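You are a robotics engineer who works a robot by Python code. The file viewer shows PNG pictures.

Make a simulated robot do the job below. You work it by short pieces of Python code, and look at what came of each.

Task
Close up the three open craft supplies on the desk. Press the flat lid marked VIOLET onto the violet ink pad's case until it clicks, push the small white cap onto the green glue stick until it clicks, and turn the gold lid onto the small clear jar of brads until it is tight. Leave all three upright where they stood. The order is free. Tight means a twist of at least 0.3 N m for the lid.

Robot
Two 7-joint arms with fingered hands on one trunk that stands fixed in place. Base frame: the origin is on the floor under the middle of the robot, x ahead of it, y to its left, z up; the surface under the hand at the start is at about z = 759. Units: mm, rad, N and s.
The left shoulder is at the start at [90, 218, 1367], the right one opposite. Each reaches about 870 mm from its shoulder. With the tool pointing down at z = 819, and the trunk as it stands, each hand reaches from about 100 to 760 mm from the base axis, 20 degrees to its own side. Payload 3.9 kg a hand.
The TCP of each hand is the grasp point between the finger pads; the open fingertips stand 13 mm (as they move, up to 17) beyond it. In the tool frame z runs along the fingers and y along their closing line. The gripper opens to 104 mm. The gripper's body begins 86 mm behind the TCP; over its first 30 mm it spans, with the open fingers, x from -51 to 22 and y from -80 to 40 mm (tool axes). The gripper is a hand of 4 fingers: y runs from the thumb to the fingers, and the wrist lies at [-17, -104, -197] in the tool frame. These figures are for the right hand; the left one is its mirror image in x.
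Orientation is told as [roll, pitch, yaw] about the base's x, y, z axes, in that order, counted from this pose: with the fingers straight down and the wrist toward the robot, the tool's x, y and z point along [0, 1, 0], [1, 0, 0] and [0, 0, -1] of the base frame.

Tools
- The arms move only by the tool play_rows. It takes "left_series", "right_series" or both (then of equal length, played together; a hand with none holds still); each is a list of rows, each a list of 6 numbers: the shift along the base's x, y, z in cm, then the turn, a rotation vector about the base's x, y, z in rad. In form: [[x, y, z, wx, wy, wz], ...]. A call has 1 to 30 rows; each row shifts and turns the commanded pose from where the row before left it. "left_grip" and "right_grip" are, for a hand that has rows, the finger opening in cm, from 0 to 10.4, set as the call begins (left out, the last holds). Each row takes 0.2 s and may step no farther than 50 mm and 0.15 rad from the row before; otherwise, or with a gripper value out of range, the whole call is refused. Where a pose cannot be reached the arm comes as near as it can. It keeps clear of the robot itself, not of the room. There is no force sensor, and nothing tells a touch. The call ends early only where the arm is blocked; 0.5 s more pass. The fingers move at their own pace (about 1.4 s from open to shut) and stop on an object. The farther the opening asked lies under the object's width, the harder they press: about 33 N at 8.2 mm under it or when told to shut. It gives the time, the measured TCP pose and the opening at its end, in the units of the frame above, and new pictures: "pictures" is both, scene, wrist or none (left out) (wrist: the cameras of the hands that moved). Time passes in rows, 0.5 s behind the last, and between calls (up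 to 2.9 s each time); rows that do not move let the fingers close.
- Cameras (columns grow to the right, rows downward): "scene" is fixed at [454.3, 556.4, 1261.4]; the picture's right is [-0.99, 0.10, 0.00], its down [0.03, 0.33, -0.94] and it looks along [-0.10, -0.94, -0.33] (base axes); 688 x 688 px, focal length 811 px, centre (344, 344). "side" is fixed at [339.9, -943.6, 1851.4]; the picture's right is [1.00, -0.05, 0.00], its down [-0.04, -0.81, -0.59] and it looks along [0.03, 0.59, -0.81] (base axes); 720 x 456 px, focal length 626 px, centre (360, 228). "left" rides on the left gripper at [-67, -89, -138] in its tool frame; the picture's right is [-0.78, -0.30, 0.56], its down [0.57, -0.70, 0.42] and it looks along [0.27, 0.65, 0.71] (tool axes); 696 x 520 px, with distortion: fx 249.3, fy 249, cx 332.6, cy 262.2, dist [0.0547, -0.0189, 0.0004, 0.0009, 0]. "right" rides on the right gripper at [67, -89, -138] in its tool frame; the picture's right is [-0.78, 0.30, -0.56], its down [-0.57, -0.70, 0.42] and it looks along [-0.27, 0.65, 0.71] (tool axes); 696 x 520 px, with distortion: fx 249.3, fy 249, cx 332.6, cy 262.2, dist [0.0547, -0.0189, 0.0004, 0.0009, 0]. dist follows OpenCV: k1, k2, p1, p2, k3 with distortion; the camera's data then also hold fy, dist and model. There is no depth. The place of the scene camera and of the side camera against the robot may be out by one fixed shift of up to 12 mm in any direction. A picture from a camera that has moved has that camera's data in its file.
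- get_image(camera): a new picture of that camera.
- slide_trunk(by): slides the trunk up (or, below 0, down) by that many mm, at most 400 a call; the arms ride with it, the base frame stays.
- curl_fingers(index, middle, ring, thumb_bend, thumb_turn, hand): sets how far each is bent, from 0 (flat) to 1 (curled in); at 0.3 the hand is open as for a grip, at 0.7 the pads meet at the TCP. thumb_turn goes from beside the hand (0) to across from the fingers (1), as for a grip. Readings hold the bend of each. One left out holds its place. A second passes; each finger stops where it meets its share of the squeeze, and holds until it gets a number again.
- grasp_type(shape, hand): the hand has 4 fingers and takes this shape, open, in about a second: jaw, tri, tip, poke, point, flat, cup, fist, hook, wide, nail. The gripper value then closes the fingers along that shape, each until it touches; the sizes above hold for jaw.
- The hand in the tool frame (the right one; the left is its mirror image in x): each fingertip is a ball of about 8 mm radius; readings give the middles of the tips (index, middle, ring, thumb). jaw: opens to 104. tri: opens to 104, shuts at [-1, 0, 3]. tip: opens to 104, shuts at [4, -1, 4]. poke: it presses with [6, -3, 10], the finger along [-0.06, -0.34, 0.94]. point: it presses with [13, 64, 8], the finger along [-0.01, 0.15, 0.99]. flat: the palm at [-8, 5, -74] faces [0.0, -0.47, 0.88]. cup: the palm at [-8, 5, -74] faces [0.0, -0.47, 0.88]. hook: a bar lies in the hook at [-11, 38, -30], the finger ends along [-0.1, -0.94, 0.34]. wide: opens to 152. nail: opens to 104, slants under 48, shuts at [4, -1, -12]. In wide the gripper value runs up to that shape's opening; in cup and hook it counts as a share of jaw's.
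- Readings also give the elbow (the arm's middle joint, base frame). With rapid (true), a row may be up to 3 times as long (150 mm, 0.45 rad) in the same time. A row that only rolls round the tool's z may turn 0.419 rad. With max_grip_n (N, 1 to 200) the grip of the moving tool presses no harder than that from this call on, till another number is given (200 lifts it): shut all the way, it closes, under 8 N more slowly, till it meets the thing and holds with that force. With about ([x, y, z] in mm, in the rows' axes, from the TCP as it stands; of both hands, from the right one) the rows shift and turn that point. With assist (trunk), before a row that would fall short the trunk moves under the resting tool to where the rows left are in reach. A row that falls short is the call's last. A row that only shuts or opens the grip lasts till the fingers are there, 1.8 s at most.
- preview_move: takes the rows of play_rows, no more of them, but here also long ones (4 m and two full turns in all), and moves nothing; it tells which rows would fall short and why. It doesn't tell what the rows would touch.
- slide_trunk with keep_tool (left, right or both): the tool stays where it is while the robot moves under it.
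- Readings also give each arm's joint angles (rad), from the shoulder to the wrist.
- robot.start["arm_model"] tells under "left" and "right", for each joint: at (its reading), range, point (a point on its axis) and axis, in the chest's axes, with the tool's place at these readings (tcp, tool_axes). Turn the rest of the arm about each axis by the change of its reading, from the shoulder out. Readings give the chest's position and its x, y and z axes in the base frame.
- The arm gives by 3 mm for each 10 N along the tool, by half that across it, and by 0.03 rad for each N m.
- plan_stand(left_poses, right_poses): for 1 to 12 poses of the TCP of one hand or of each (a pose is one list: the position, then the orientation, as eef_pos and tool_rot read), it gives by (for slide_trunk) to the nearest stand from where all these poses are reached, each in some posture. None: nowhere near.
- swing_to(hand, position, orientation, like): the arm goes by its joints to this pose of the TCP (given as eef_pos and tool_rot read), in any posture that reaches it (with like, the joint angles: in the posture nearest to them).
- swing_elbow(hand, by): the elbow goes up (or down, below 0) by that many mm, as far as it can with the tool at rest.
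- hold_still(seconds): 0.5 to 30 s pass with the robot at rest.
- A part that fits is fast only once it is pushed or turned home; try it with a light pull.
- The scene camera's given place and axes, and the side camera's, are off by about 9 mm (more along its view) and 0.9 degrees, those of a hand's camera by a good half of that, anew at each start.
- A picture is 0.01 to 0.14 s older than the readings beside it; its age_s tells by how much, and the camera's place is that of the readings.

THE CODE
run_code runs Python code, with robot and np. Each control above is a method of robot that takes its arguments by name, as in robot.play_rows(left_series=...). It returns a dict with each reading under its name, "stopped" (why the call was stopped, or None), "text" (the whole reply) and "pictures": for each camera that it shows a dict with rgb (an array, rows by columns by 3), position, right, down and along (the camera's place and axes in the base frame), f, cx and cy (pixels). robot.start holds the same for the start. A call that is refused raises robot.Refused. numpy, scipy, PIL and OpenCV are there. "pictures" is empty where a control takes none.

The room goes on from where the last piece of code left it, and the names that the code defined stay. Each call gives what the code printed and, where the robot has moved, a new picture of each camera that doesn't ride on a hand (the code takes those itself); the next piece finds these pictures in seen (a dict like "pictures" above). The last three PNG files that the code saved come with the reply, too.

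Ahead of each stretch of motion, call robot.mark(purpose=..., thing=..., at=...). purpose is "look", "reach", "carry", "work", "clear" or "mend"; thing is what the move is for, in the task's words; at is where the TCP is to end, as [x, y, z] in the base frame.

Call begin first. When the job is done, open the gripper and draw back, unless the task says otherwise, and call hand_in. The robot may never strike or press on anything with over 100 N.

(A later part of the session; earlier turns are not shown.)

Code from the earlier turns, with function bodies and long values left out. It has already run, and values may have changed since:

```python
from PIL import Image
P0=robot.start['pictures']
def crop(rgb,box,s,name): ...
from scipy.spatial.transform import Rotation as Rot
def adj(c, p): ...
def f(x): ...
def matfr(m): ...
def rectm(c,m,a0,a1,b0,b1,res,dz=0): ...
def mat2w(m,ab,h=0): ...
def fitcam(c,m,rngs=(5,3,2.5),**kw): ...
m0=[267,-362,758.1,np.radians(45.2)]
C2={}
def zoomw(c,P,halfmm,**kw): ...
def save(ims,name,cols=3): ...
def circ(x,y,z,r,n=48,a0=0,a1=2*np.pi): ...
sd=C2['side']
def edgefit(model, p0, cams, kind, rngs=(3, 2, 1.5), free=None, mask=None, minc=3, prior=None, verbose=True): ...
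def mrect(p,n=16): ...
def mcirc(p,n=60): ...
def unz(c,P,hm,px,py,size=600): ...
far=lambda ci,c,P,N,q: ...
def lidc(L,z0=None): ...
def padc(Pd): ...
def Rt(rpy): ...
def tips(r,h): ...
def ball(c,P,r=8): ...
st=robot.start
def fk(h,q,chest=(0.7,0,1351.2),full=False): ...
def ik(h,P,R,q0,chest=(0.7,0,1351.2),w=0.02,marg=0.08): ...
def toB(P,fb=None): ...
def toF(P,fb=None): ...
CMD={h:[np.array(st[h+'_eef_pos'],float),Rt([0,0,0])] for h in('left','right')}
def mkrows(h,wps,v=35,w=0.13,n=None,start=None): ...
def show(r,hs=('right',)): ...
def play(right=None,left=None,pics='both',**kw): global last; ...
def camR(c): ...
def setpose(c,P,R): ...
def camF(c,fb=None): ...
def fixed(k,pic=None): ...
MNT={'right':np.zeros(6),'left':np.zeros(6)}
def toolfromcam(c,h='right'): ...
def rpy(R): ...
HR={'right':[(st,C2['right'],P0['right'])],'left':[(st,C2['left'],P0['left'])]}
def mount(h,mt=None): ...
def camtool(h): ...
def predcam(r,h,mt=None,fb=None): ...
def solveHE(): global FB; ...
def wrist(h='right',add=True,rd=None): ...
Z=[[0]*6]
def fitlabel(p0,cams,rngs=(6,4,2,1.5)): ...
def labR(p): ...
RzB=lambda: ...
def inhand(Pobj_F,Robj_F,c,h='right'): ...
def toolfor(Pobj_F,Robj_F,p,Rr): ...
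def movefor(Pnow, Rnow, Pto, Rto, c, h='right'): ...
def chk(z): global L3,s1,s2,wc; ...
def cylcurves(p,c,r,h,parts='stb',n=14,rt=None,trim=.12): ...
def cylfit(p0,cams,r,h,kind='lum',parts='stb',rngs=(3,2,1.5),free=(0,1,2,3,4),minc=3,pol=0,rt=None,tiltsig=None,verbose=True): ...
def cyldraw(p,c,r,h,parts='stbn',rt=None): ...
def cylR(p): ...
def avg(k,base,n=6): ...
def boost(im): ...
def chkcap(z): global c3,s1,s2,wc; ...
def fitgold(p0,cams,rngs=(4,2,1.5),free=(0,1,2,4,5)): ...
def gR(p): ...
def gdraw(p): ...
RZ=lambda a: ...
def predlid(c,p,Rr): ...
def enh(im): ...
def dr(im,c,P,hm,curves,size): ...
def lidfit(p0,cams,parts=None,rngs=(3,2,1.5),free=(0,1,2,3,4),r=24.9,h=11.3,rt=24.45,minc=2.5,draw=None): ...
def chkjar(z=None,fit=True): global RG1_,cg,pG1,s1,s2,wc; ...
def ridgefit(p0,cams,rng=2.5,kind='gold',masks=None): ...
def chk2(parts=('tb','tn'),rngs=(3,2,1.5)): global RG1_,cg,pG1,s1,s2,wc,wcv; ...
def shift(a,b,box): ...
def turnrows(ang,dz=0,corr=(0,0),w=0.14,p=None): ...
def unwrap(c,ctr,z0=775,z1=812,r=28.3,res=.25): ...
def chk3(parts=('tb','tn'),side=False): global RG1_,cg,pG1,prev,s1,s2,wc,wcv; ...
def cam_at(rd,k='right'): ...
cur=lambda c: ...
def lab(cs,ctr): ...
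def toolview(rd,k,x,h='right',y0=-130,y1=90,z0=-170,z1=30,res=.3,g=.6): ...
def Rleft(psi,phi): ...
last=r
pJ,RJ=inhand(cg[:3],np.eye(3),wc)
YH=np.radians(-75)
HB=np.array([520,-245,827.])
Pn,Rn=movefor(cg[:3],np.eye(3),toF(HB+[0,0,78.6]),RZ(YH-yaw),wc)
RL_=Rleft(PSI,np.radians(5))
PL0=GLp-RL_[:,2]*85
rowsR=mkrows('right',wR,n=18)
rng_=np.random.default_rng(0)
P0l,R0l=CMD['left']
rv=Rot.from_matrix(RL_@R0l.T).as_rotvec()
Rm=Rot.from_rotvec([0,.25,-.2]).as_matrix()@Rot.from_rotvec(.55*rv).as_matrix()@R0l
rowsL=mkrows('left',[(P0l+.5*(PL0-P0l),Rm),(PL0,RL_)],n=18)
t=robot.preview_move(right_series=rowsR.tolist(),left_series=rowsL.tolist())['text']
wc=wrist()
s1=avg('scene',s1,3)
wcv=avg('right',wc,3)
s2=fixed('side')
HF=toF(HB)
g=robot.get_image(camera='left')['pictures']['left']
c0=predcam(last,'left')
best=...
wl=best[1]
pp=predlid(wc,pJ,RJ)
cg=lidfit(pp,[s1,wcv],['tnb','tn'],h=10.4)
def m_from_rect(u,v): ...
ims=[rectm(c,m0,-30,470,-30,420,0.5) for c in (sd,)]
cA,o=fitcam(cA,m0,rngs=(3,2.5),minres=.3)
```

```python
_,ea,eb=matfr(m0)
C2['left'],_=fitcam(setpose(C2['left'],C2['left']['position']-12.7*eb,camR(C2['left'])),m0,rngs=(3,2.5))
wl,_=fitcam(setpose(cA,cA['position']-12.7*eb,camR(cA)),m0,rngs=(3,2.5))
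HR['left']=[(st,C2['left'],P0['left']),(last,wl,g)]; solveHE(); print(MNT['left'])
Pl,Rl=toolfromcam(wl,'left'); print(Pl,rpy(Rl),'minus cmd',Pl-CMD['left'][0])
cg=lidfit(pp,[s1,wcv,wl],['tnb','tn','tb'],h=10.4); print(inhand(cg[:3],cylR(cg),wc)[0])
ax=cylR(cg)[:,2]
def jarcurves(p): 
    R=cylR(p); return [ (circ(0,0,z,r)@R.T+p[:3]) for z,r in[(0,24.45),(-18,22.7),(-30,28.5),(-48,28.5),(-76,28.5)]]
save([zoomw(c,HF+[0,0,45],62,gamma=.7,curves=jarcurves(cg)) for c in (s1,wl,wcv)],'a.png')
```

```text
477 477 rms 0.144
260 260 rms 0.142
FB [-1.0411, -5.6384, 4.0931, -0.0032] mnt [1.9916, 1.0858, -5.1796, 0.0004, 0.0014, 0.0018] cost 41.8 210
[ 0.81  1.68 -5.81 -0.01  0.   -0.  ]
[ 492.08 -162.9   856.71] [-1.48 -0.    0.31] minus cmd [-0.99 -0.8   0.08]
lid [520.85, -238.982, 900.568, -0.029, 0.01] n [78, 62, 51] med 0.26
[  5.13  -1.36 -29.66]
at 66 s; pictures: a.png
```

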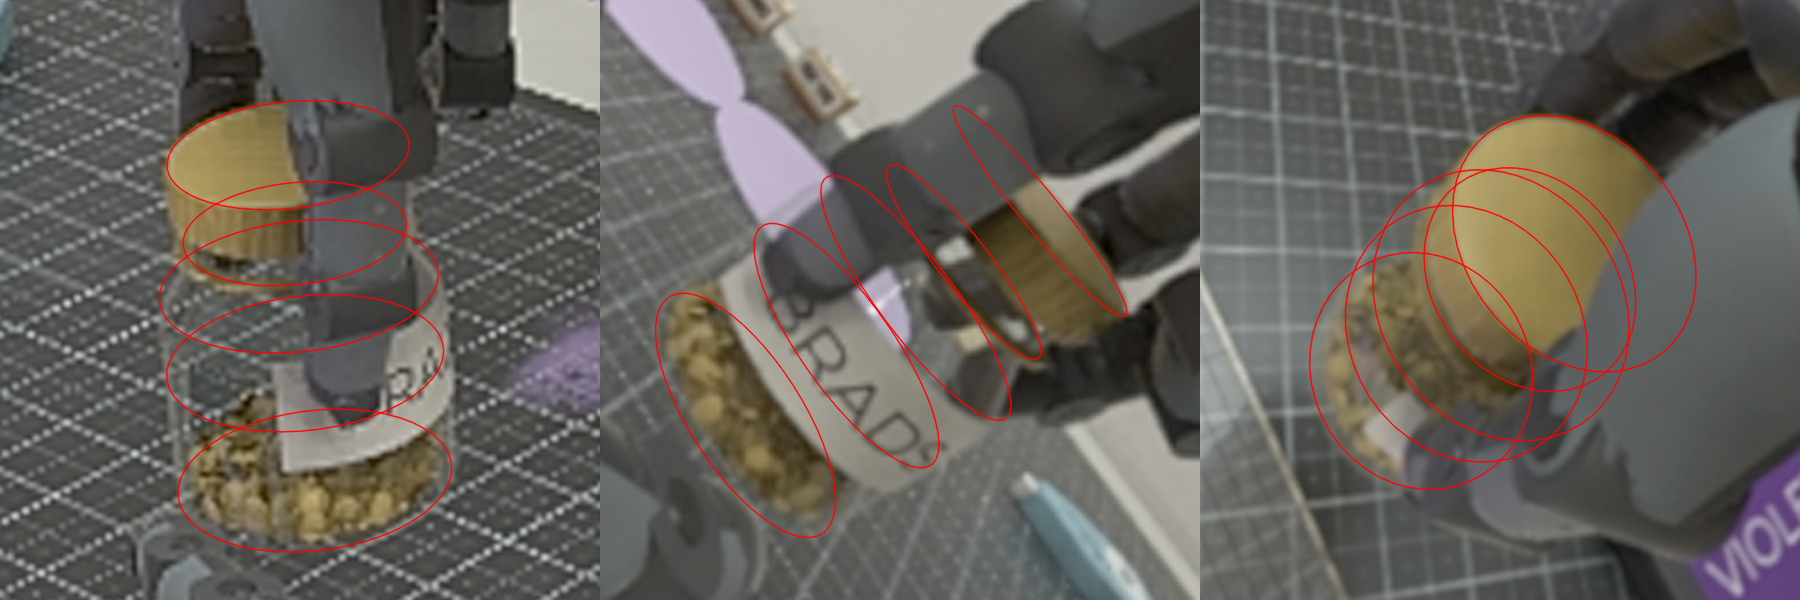

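```python
AXm=toB([520.0,-240.1,844.1]); GLt=AXm-RL_@[0,-0.8,1.5]; GLc=GLt+[1.0,0.8,0]
print(GLc,GLc-CMD['left'][0])
robot.mark(purpose='reach',thing='small clear jar of brads',at=GLt.round(1).tolist())
rows=mkrows('left',[(GLc,RL_)],v=15)
r=play(left=rows)
wl=wrist('left'); wc=wrist(add=False); s1=fixed('scene'); s2=fixed('side')
Pl,Rl=toolfromcam(wl,'left'); print('axis in left tool',Rl.T@(AXm-Pl))
save([zoomw(c,HF+[0,0,45],80,gamma=.7) for c in (s1,wl,wc)],'a.png')
```

```text
[ 520.54 -243.81  848.32] [ 27.48 -81.71  -8.3 ]
t 68.5 stopped None
left [ 520.4 -243.3  848. ] [-1.478, -0.001, 0.311] err [-0.14  0.51 -0.32] [0.0056, 0.0007, -0.0032] gap 78.6 
  tips [[-11.2, 48.0, 4.8], [11.1, 46.8, 4.0], [29.9, -7.3, -54.2], [0.9, -48.3, 2.4]] 
  q [0.333, -0.07, -0.833, 0.892, -2.34, -0.4, -2.157] elbow [181.8, 174.9, 978.0] chest [-0.0, -0.5, 1245.6]
234 233 rms 0.157
FB [-1.0442, -5.6135, 4.1056, -0.0032] mnt [1.9819, 1.0736, -5.1973, 0.0004, 0.0014, 0.0018] cost 43.2 222
left tool by cam [ 519.6  -243.97  847.98] [-1.4783, -0.0014, 0.3103] minus cmd [-0.94 -0.16 -0.35] [0.0054, 0.0002, -0.0038]
364 363 rms 0.126
right tool by cam [ 519.66 -247.56  875.02] [0.1325, -0.0149, -1.3055] minus cmd [-1.81 -1.17  0.51] [0.0007, -0.0024, 0.0036]
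axis in left tool [-0.41 -1.04  2.06]
at 68 s; pictures: scene, side, a.png
```

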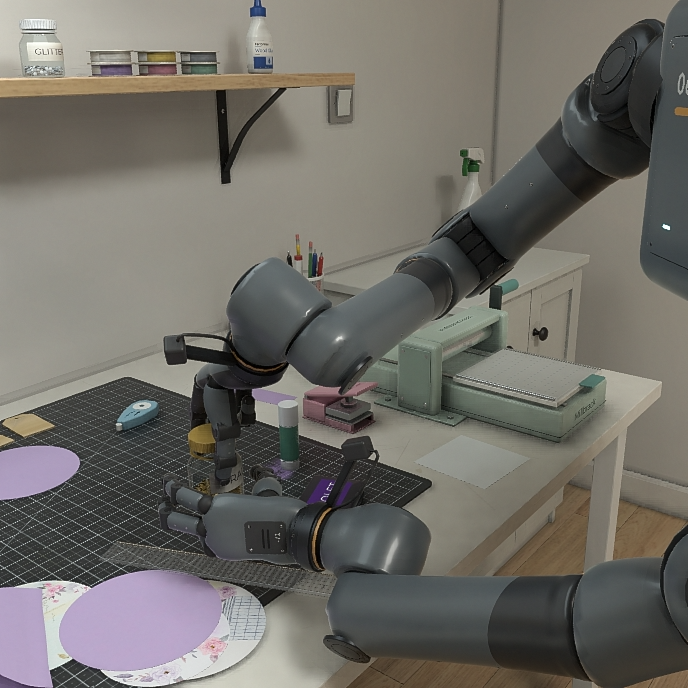

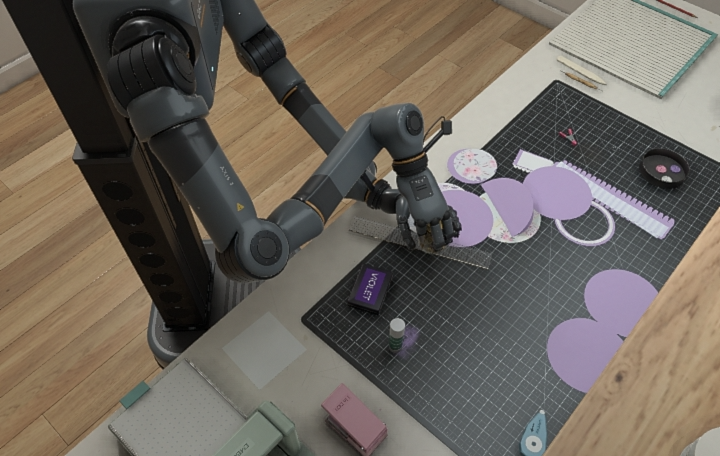

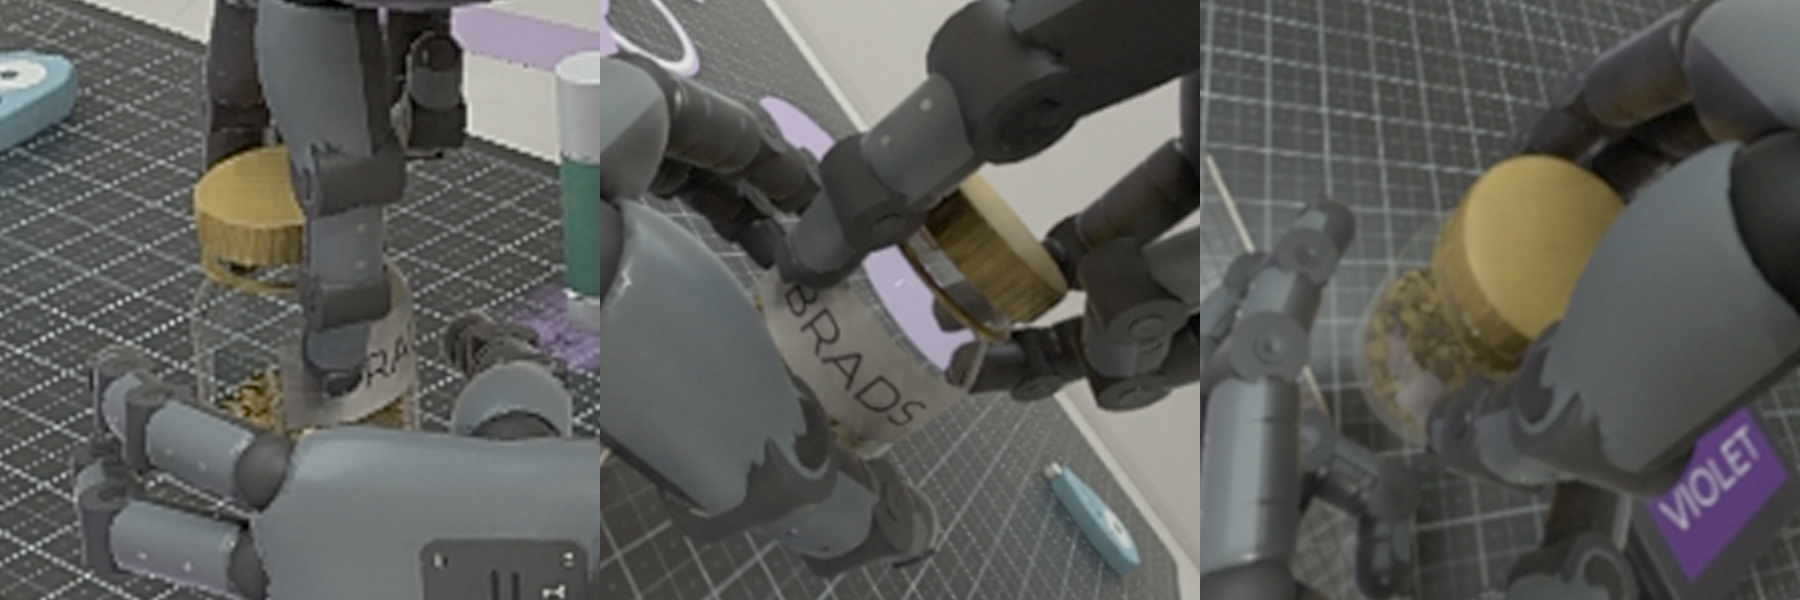

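```python
r=play(left=Z*5,left_grip=0,max_grip_n=30)
show(r,('right',))
wl=wrist('left',add=False); wc=wrist(add=False); s1=avg('scene',s1,3)
cg=lidfit(cg,[s1,wc,wl],['tnb','tn','tb'],h=10.4)
save([zoomw(c,HF+[0,0,45],80,gamma=.7) for c in (s1,wl,wc)],'a.png')
P,R=CMD['right']
for ye in(150,180,195):
    Rn=Rt([0,-0.018,np.radians(0)]); 
    rr=[[0,0,3.2,0,0,0],[0,0,0,*Rot.from_matrix(Rt([0,-.018,YH])@R.T).as_rotvec()]]+[[0,0,0,0,0,np.radians(ye+75)/12]]*12+[[0,0,0,0,0,-np.radians(ye+90)/12]]*12
    print(ye,robot.preview_move(right_series=rr)['text'][:260])
```

```text
t 71.0 stopped None
left [ 520.6 -243.5  847.7] [-1.478, 0.0, 0.309] err [ 0.06  0.31 -0.62] [0.0053, 0.0017, -0.0052] gap 43.5 
  tips [[-10.2, 32.4, 4.4], [10.4, 31.9, 3.2], [30.7, -6.5, -64.7], [1.0, -34.4, 2.8]] 
  q [0.337, -0.07, -0.834, 0.89, -2.342, -0.4, -2.154] elbow [182.2, 174.6, 981.9] chest [0.1, -0.4, 1245.6]
t 71.0 stopped None
right [ 519.  -246.8  874.5] [0.132, -0.014, -1.302] err [-2.46 -0.42 -0.01] [0.0015, -0.0017, 0.007] gap 46.0 
  tips [[10.3, 30.0, 4.3], [-10.6, 30.5, 4.1], [-30.1, -4.7, -64.7], [-0.7, -35.3, 2.9]] 
  q [0.408, 0.775, -0.869, 1.95, 0.208, -1.899, 2.239] elbow [200.4, -398.4, 1057.5] chest [0.1, -0.4, 1245.6]
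234 233 rms 0.149
left tool by cam [ 519.76 -244.18  847.62] [-1.4778, -0.0012, 0.3093] minus cmd [-0.79 -0.37 -0.7 ] [0.0058, 0.0006, -0.0049]
359 358 rms 0.127
right tool by cam [ 519.75 -247.36  874.86] [0.1331, -0.0143, -1.3042] minus cmd [-1.71 -0.98  0.35] [0.0014, -0.0028, 0.0048]
lid [520.442, -239.16, 900.755, -0.024, -0.019] n [75, 60, 68] med 0.22
150 every row is in reach
right fingertips at the last pose, as now bent (base frame): [[529.0, -277.0, 904.0], [508.0, -277.0, 904.0], [489.0, -240.0, 972.0], [519.0, -212.0, 903.0]]
180 every row is in reach
right fingertips at the last pose, as now bent (base frame): [[529.0, -277.0, 904.0], [508.0, -277.0, 904.0], [489.0, -240.0, 972.0], [519.0, -212.0, 903.0]]
195 every row is in reach
right fingertips at the last pose, as now bent (base frame): [[529.0, -277.0, 904.0], [508.0, -277.0, 904.0], [489.0, -240.0, 972.0], [519.0, -212.0, 903.0]]
at 71 s; pictures: scene, side, a.png
```

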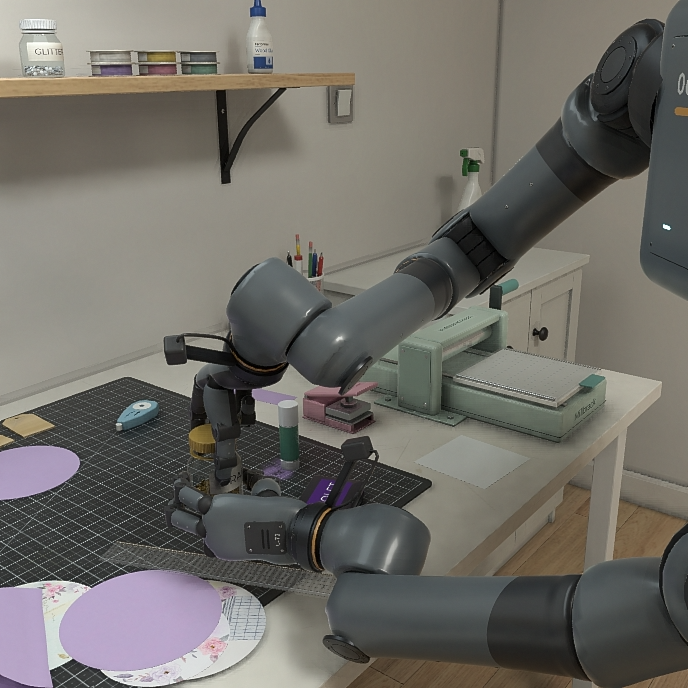

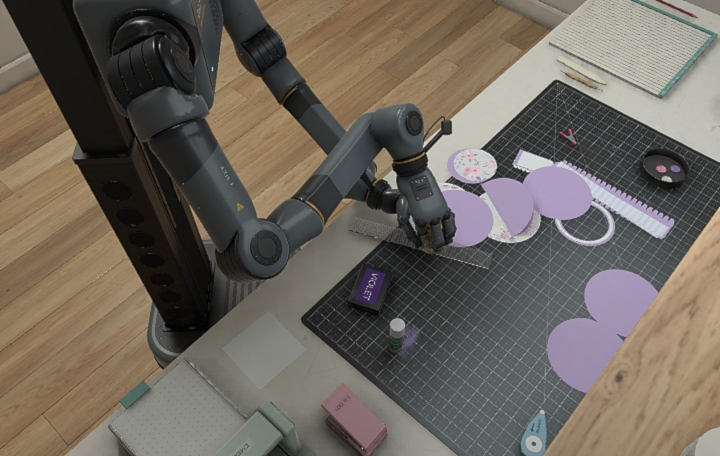

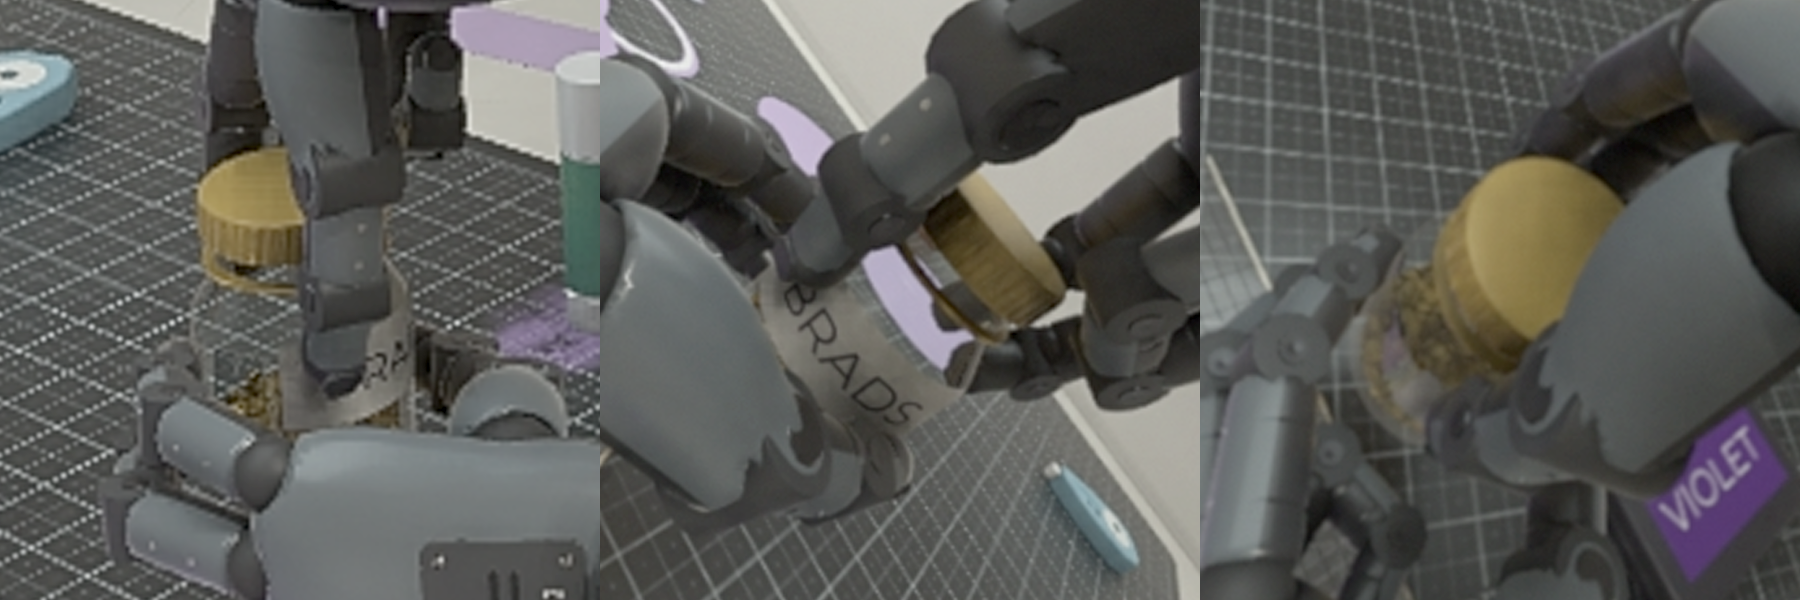

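```python
def Rax(a,yaw):
    a=np.array(a,float)/np.linalg.norm(a); v=np.cross([0,0,1],a); return Rot.from_rotvec(v).as_matrix()@Rt([0,0,yaw])
AX=np.array([-0.012,0.018,1.]); AX/=np.linalg.norm(AX)
LT=toB([520.45,-239.2,900.75]); P,R=CMD['right']
Pn=LT+AX*0.6+[1.5,0.8,0]
robot.mark(purpose='reach',thing='gold lid',at=Pn.round(1).tolist())
rows1=mkrows('right',[(np.r_[P[:2]*.7+Pn[:2]*.3,P[2]+16],Rt([.09,-.012,YH])),(Pn,Rax(AX,YH))],v=9)
YS=np.radians(175); tot=YS-YH; wts=np.r_[.35,.7,np.ones(13),.7,.35]; wts=wts/wts.sum()*tot
rows2=[[0,0,0,*(AX*w)] for w in wts]; print(len(rows1),wts.max())
rows=np.vstack([np.zeros((2,6)),rows1,rows2])
t=robot.preview_move(right_series=rows.tolist())['text']; print(t[:200]); assert t.startswith('every row')
r=play(right=rows,right_grip=6.8,max_grip_n=15)
show(r,('left',))
wl=wrist('left',add=False); wc=wrist(); s1=avg('scene',s1,3); s2=fixed('side')
cg=lidfit(cg,[s1,wc,wl],['tnb','tn','tb'],h=10.4,rngs=(4,2,1.5)); print(inhand(cg[:3],cylR(cg),wc)[0])
save([zoomw(c,HF+[0,0,55],62,gamma=.7,curves=jarcurves(cg)*k) for k in(0,1) for c in (s1,wl,wc)],'a.png')
```

```text
5 0.288961796687803
every row is in reach
right fingertips at the last pose, as now bent (base frame): [[488.0, -252.0, 902.0], [490.0, -231.0, 901.0], [526.0, -214.0, 971.0], [554.0, -248.0, 904.0]]
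t 77.1 stopped None
right [ 518. -244.  905.] [0.012, 0.009, 3.058] err [-3.19  0.54 -0.46] [0.0053, 0.0041, 0.0036] gap 69.0 
  tips [[11.9, 41.1, 4.2], [-11.8, 42.2, 4.0], [-30.2, -6.4, -54.2], [-0.4, -42.2, 3.4]] 
  q [1.183, 0.925, -1.34, 1.415, 1.936, -1.77, -2.335] elbow [322.5, -385.5, 1218.3] chest [-0.0, -0.1, 1245.6]
t 77.1 stopped None
left [ 520.7 -243.3  847.6] [-1.477, 0.001, 0.31] err [ 0.16  0.51 -0.72] [0.0059, 0.003, -0.0042] gap 43.5 
  tips [[-10.2, 32.4, 4.4], [10.4, 31.9, 3.2], [29.9, -4.8, -64.2], [0.0, -34.6, 3.5]] 
  q [0.344, -0.066, -0.85, 0.885, -2.311, -0.41, -2.168] elbow [184.1, 173.4, 981.9] chest [-0.0, -0.1, 1245.6]
236 235 rms 0.145
left tool by cam [ 519.91 -243.97  847.52] [-1.478, -0.0018, 0.3106] minus cmd [-0.63 -0.16 -0.8 ] [0.0058, 0.0, -0.0035]
196 196 rms 0.097
FB [-0.9008, -5.428, 4.0959, -0.0033] mnt [1.8523, 0.8531, -5.1893, 0.0003, 0.0015, 0.0019] cost 46.3 234
right tool by cam [ 517.89 -244.3   905.28] [0.0119, 0.0086, 3.0563] minus cmd [-3.29  0.25 -0.17] [0.0054, 0.0045, 0.0019]
lid [521.926, -238.266, 901.328, -0.032, 0.005] n [142, 70, 63] med 0.23
[-0.33 -3.42 -0.11]
at 77 s; pictures: scene, side, a.png
```

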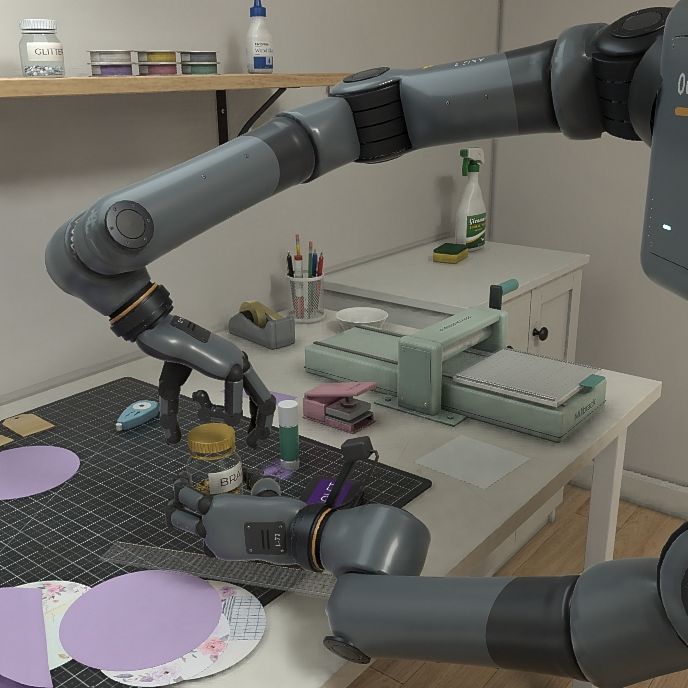

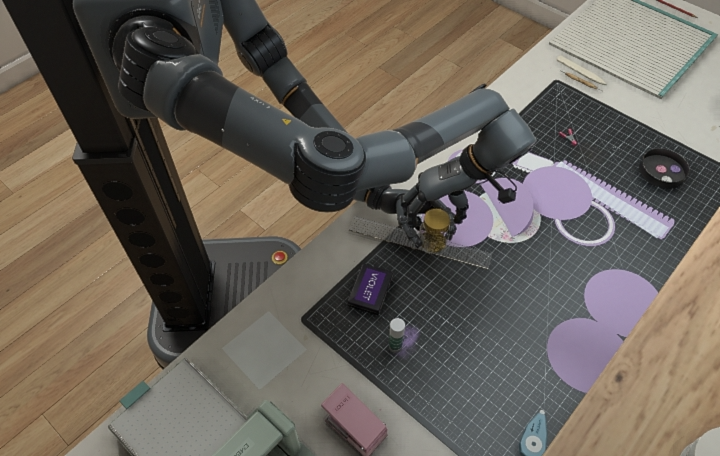

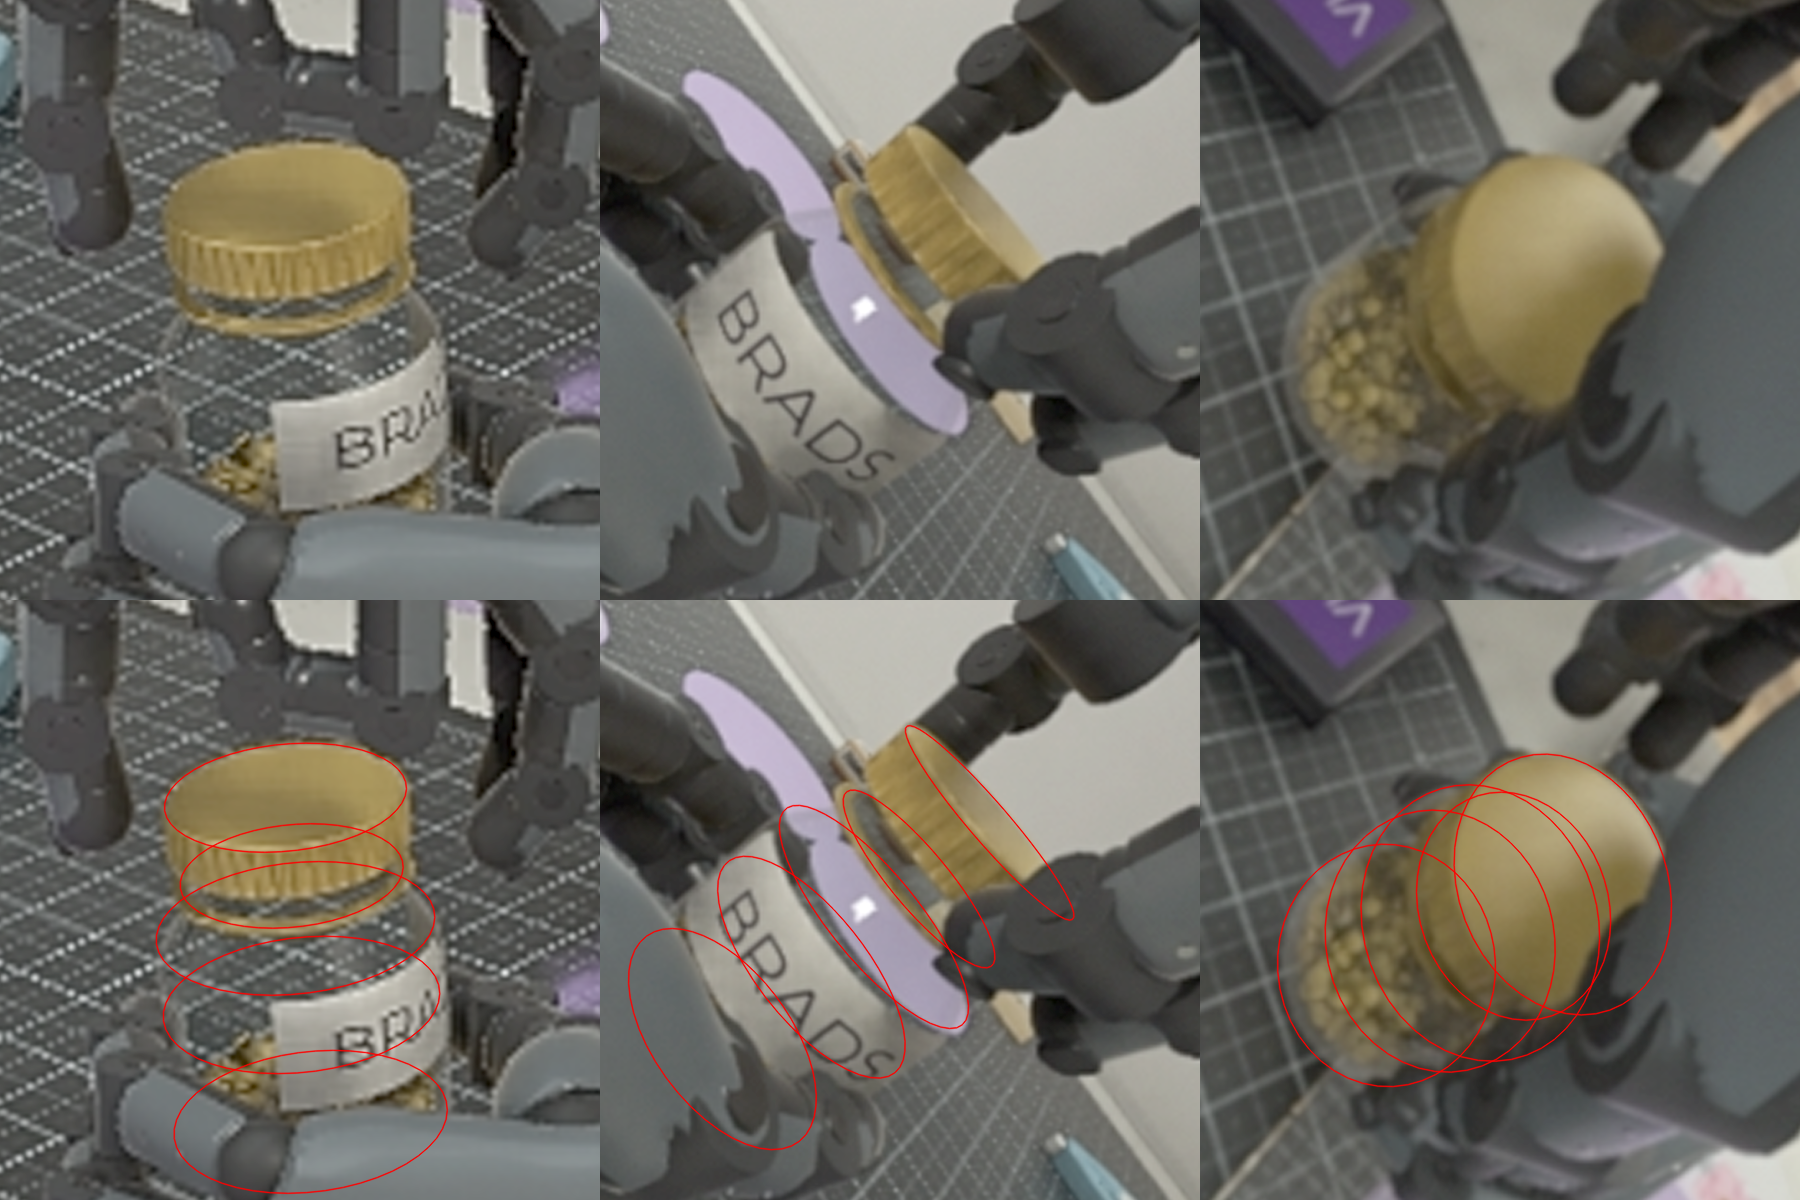

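```python
def turn2(ang,dz=0,corr=(0,0),w=0.14,p=None,ease=(1,1)):
    P,R=CMD['right']; off=R@p; off=off-(off@AX)*AX; N=int(np.ceil(abs(ang)/w))
    wts=np.r_[[.5]*ease[0],np.ones(N-(sum(ease)//2)),[.5]*ease[1]]; wts/=wts.sum(); u=np.r_[0,np.cumsum(wts)]
    X=np.array([P+off-Rot.from_rotvec(AX*ang*t).apply(off)+t*(np.r_[corr,0]+dz*AX) for t in u])
    return np.hstack([np.diff(X,axis=0)/10,np.outer(np.diff(u)*ang,AX)])
AX=np.array([0.010,0.02,1.]); AX/=np.linalg.norm(AX)
robot.mark(purpose='work',thing='gold lid',at=(CMD['right'][0]+[0,0,-5]).round(1).tolist())
r=play(right=[[.19,0.0,0,-.006,.017,0]]+Z*4,right_grip=0,max_grip_n=15,pics='none')
wl=wrist('left',add=False); wc=wrist(add=False); s1=avg('scene',s1,3)
cg=lidfit(cg,[s1,wc,wl],['tnb','tn','tb'],h=10.4); pG1,RG1_=inhand(cg[:3],cylR(cg),wc); print(pG1)
wl0=avg('left',wl,3); s10=s1
rows=turn2(-np.radians(90),dz=-1.0,corr=(-.5,.45),p=pG1); rows[0,2]-=.12; rows[1,2]-=.1
r=play(right=rows); show(r,('left',))
def chk4():
    global wl,wc,s1,cg
    wl=wrist('left',add=False); wc=wrist(add=False); s1=avg('scene',s1,3); wl=avg('left',wl,3)
    cg=lidfit(cg,[s1,wc,wl],['tnb','tn','tb'],h=10.4); print('in right',inhand(cg[:3],cylR(cg),wc)[0],'in left',inhand(cg[:3],cylR(cg),wl,'left')[0])
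    save([zoomw(c,HF+[0,0,55],62,gamma=.7) for c in (s10,dict(wl,rgb=wl0['rgb']),wc0,s1,wl,wc)],'a.png')
wc0=wc
chk4()
```

```text
t 78.6 stopped None
right [ 520.7 -244.4  906.3] [0.024, -0.001, 3.054] err [-2.39  0.14  0.84] [0.0002, -0.0019, -0.0005] gap 40.9 
  tips [[9.4, 26.3, 3.8], [-11.5, 27.2, 3.8], [-29.9, -7.2, -55.0], [0.3, -33.3, 2.9]] 
  q [1.189, 0.909, -1.342, 1.391, 1.936, -1.785, -2.335] elbow [326.6, -383.3, 1218.4] chest [0.1, -0.4, 1245.5]
235 235 rms 0.143
left tool by cam [ 520.23 -244.08  847.45] [-1.4771, -0.0006, 0.3106] minus cmd [-0.32 -0.27 -0.87] [0.0063, 0.0014, -0.0036]
196 196 rms 0.107
right tool by cam [ 520.13 -244.99  905.92] [0.0233, 0.0003, 3.0542] minus cmd [-2.96 -0.44  0.47] [0.0008, -0.0033, -0.0003]
lid [523.035, -238.704, 901.471, -0.023, 0.014] n [135, 62, 51] med 0.24
[-0.49 -2.27  0.34]
t 81.7 stopped None
right [ 522.6 -241.6  903.7] [0.012, 0.028, 1.481] err [-1.99 -0.08  1.52] [-0.0019, 0.0004, -0.0028] gap 38.6 
  tips [[8.2, 24.9, 5.3], [-10.9, 25.0, 4.6], [-29.9, -5.7, -64.4], [-0.4, -32.2, 2.7]] 
  q [1.012, 1.34, -1.278, 1.778, 2.084, -0.888, -1.108] elbow [238.9, -468.8, 1246.1] chest [-0.0, -0.4, 1245.9]
t 81.7 stopped None
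left [ 521.3 -243.8  846.9] [-1.479, 0.001, 0.31] err [ 0.76  0.01 -1.42] [0.004, 0.0023, -0.0042] gap 43.2 
  tips [[-10.1, 32.4, 3.4], [10.4, 31.9, 3.2], [29.9, -4.8, -64.2], [0.1, -32.6, 3.0]] 
  q [0.347, -0.065, -0.853, 0.883, -2.304, -0.408, -2.166] elbow [186.5, 175.3, 981.1] chest [-0.0, -0.4, 1245.9]
237 237 rms 0.143
left tool by cam [ 519.99 -243.76  847.16] [-1.4771, 0.0009, 0.309] minus cmd [-0.55  0.05 -1.16] [0.0058, 0.0028, -0.0052]
258 258 rms 0.091
right tool by cam [ 522.01 -241.88  903.16] [0.0121, 0.0254, 1.4813] minus cmd [-2.59 -0.37  0.98] [0.0008, 0.0003, -0.0025]
lid [522.546, -237.82, 899.53, -0.036, 0.005] n [57, 60, 74] med 0.2
in right [-0.11 -1.94 -0.42] in left [-56.28   1.79  -4.63]
at 82 s; pictures: scene, side, a.png
```

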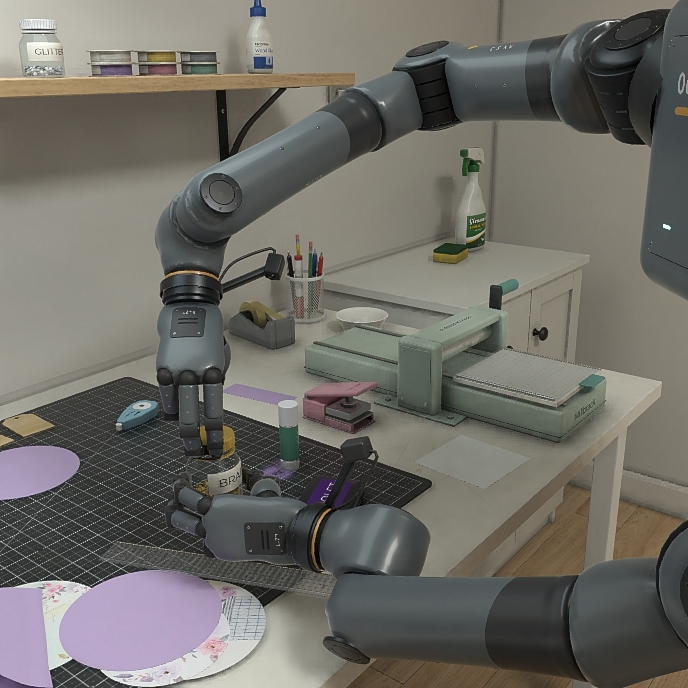

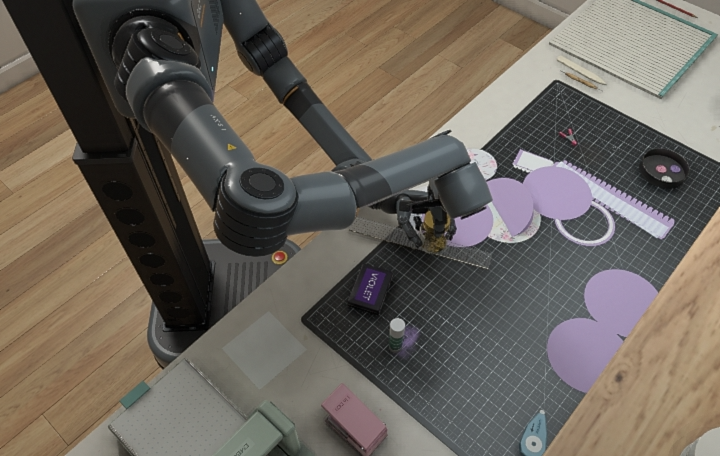

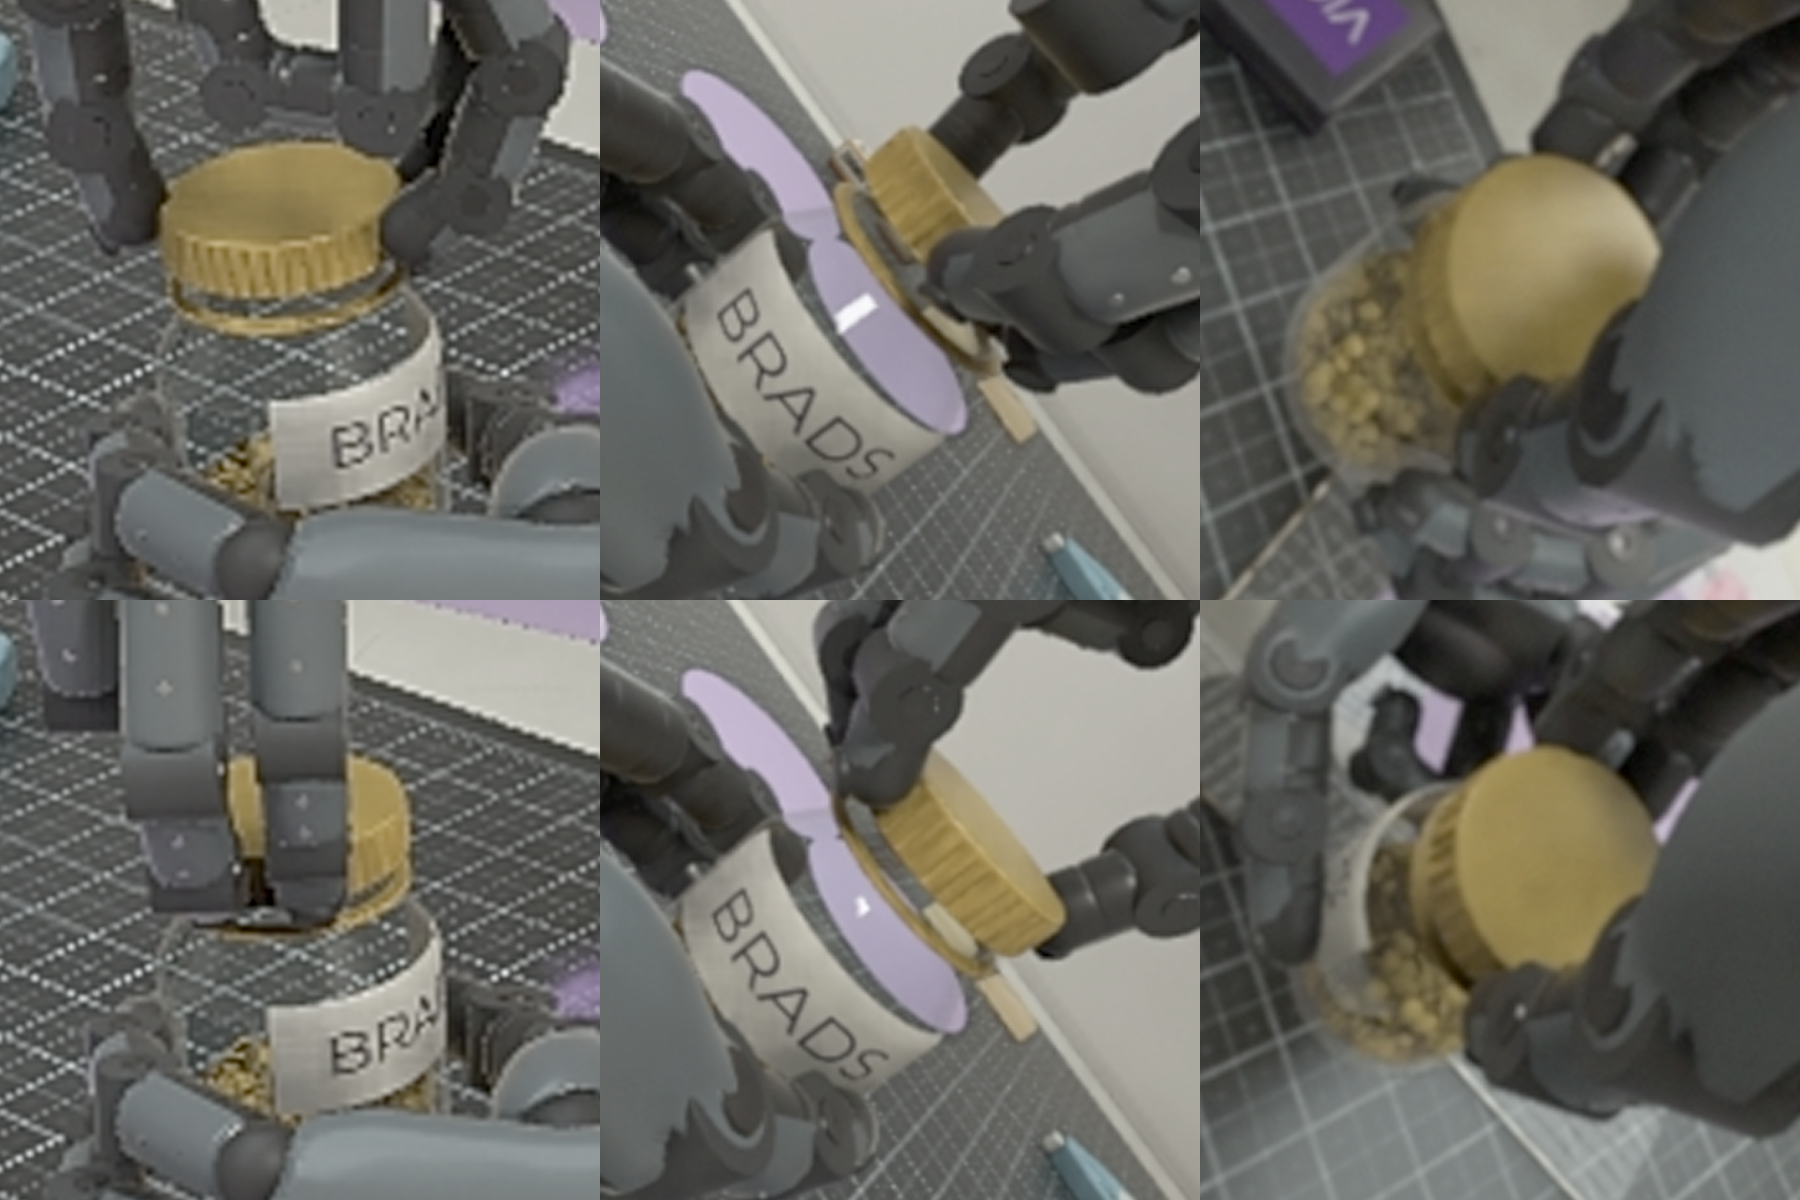

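```python
robot.mark(purpose='work',thing='gold lid of the jar of brads',at=[524,-241.5,901])
rows=turn2(-np.radians(90),dz=-1.2,corr=(-.5,.45),p=pG1)
print(rows.round(3))
r=play(right=rows,pics='none'); show(r,('left',))
chk4()
```

```text
[[ 0.01  0.   -0.01 -0.   -0.   -0.07]
 [ 0.03  0.   -0.01 -0.   -0.   -0.13]
 [ 0.03 -0.   -0.01 -0.   -0.   -0.13]
 [ 0.03 -0.   -0.01 -0.   -0.   -0.13]
 [ 0.02 -0.01 -0.01 -0.   -0.   -0.13]
 [ 0.02 -0.01 -0.01 -0.   -0.   -0.13]
 [ 0.02 -0.01 -0.01 -0.   -0.   -0.13]
 [ 0.02 -0.02 -0.01 -0.   -0.   -0.13]
 [ 0.01 -0.02 -0.01 -0.   -0.   -0.13]
 [ 0.01 -0.02 -0.01 -0.   -0.   -0.13]
 [ 0.01 -0.03 -0.01 -0.   -0.   -0.13]
 [ 0.   -0.03 -0.01 -0.   -0.   -0.13]
 [ 0.   -0.01 -0.01 -0.   -0.   -0.07]]
t 84.7 stopped None
right [ 525.6 -243.1  903.4] [-0.013, 0.013, -0.087] err [-1.08  0.01  2.4 ] [0.0042, -0.0009, 0.0003] gap 38.7 
  tips [[8.2, 24.9, 5.3], [-10.9, 25.0, 4.6], [-29.1, -4.9, -65.4], [-0.4, -32.2, 2.7]] 
  q [0.747, 1.403, -1.302, 2.19, 0.445, -0.972, 1.489] elbow [197.8, -487.3, 1220.9] chest [0.3, -0.3, 1245.8]
t 84.7 stopped None
left [ 521.4 -243.9  847.2] [-1.479, -0.001, 0.31] err [ 0.86 -0.09 -1.12] [0.0046, 0.0004, -0.0042] gap 43.2 
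  tips [[-10.1, 32.4, 3.4], [10.4, 31.9, 3.2], [29.9, -4.8, -64.2], [-1.7, -33.0, 3.3]] 
  q [0.344, -0.066, -0.848, 0.885, -2.318, -0.408, -2.161] elbow [182.0, 173.8, 981.6] chest [0.3, -0.3, 1245.8]
239 238 rms 0.156
left tool by cam [ 520.13 -243.92  847.43] [-1.4785, -0.0008, 0.3092] minus cmd [-0.42 -0.11 -0.89] [0.005, 0.0008, -0.005]
391 391 rms 0.126
right tool by cam [ 524.6  -243.25  902.36] [-0.0116, 0.0132, -0.087] minus cmd [-2.08 -0.14  1.36] [0.0056, -0.0008, 0.0002]
lid [522.851, -237.332, 899.036, -0.061, 0.007] n [142, 60, 62] med 0.25
in right [-0.3  -2.34 -0.74] in left [-55.47   2.25  -5.05]
at 85 s; pictures: scene, side, a.png
```

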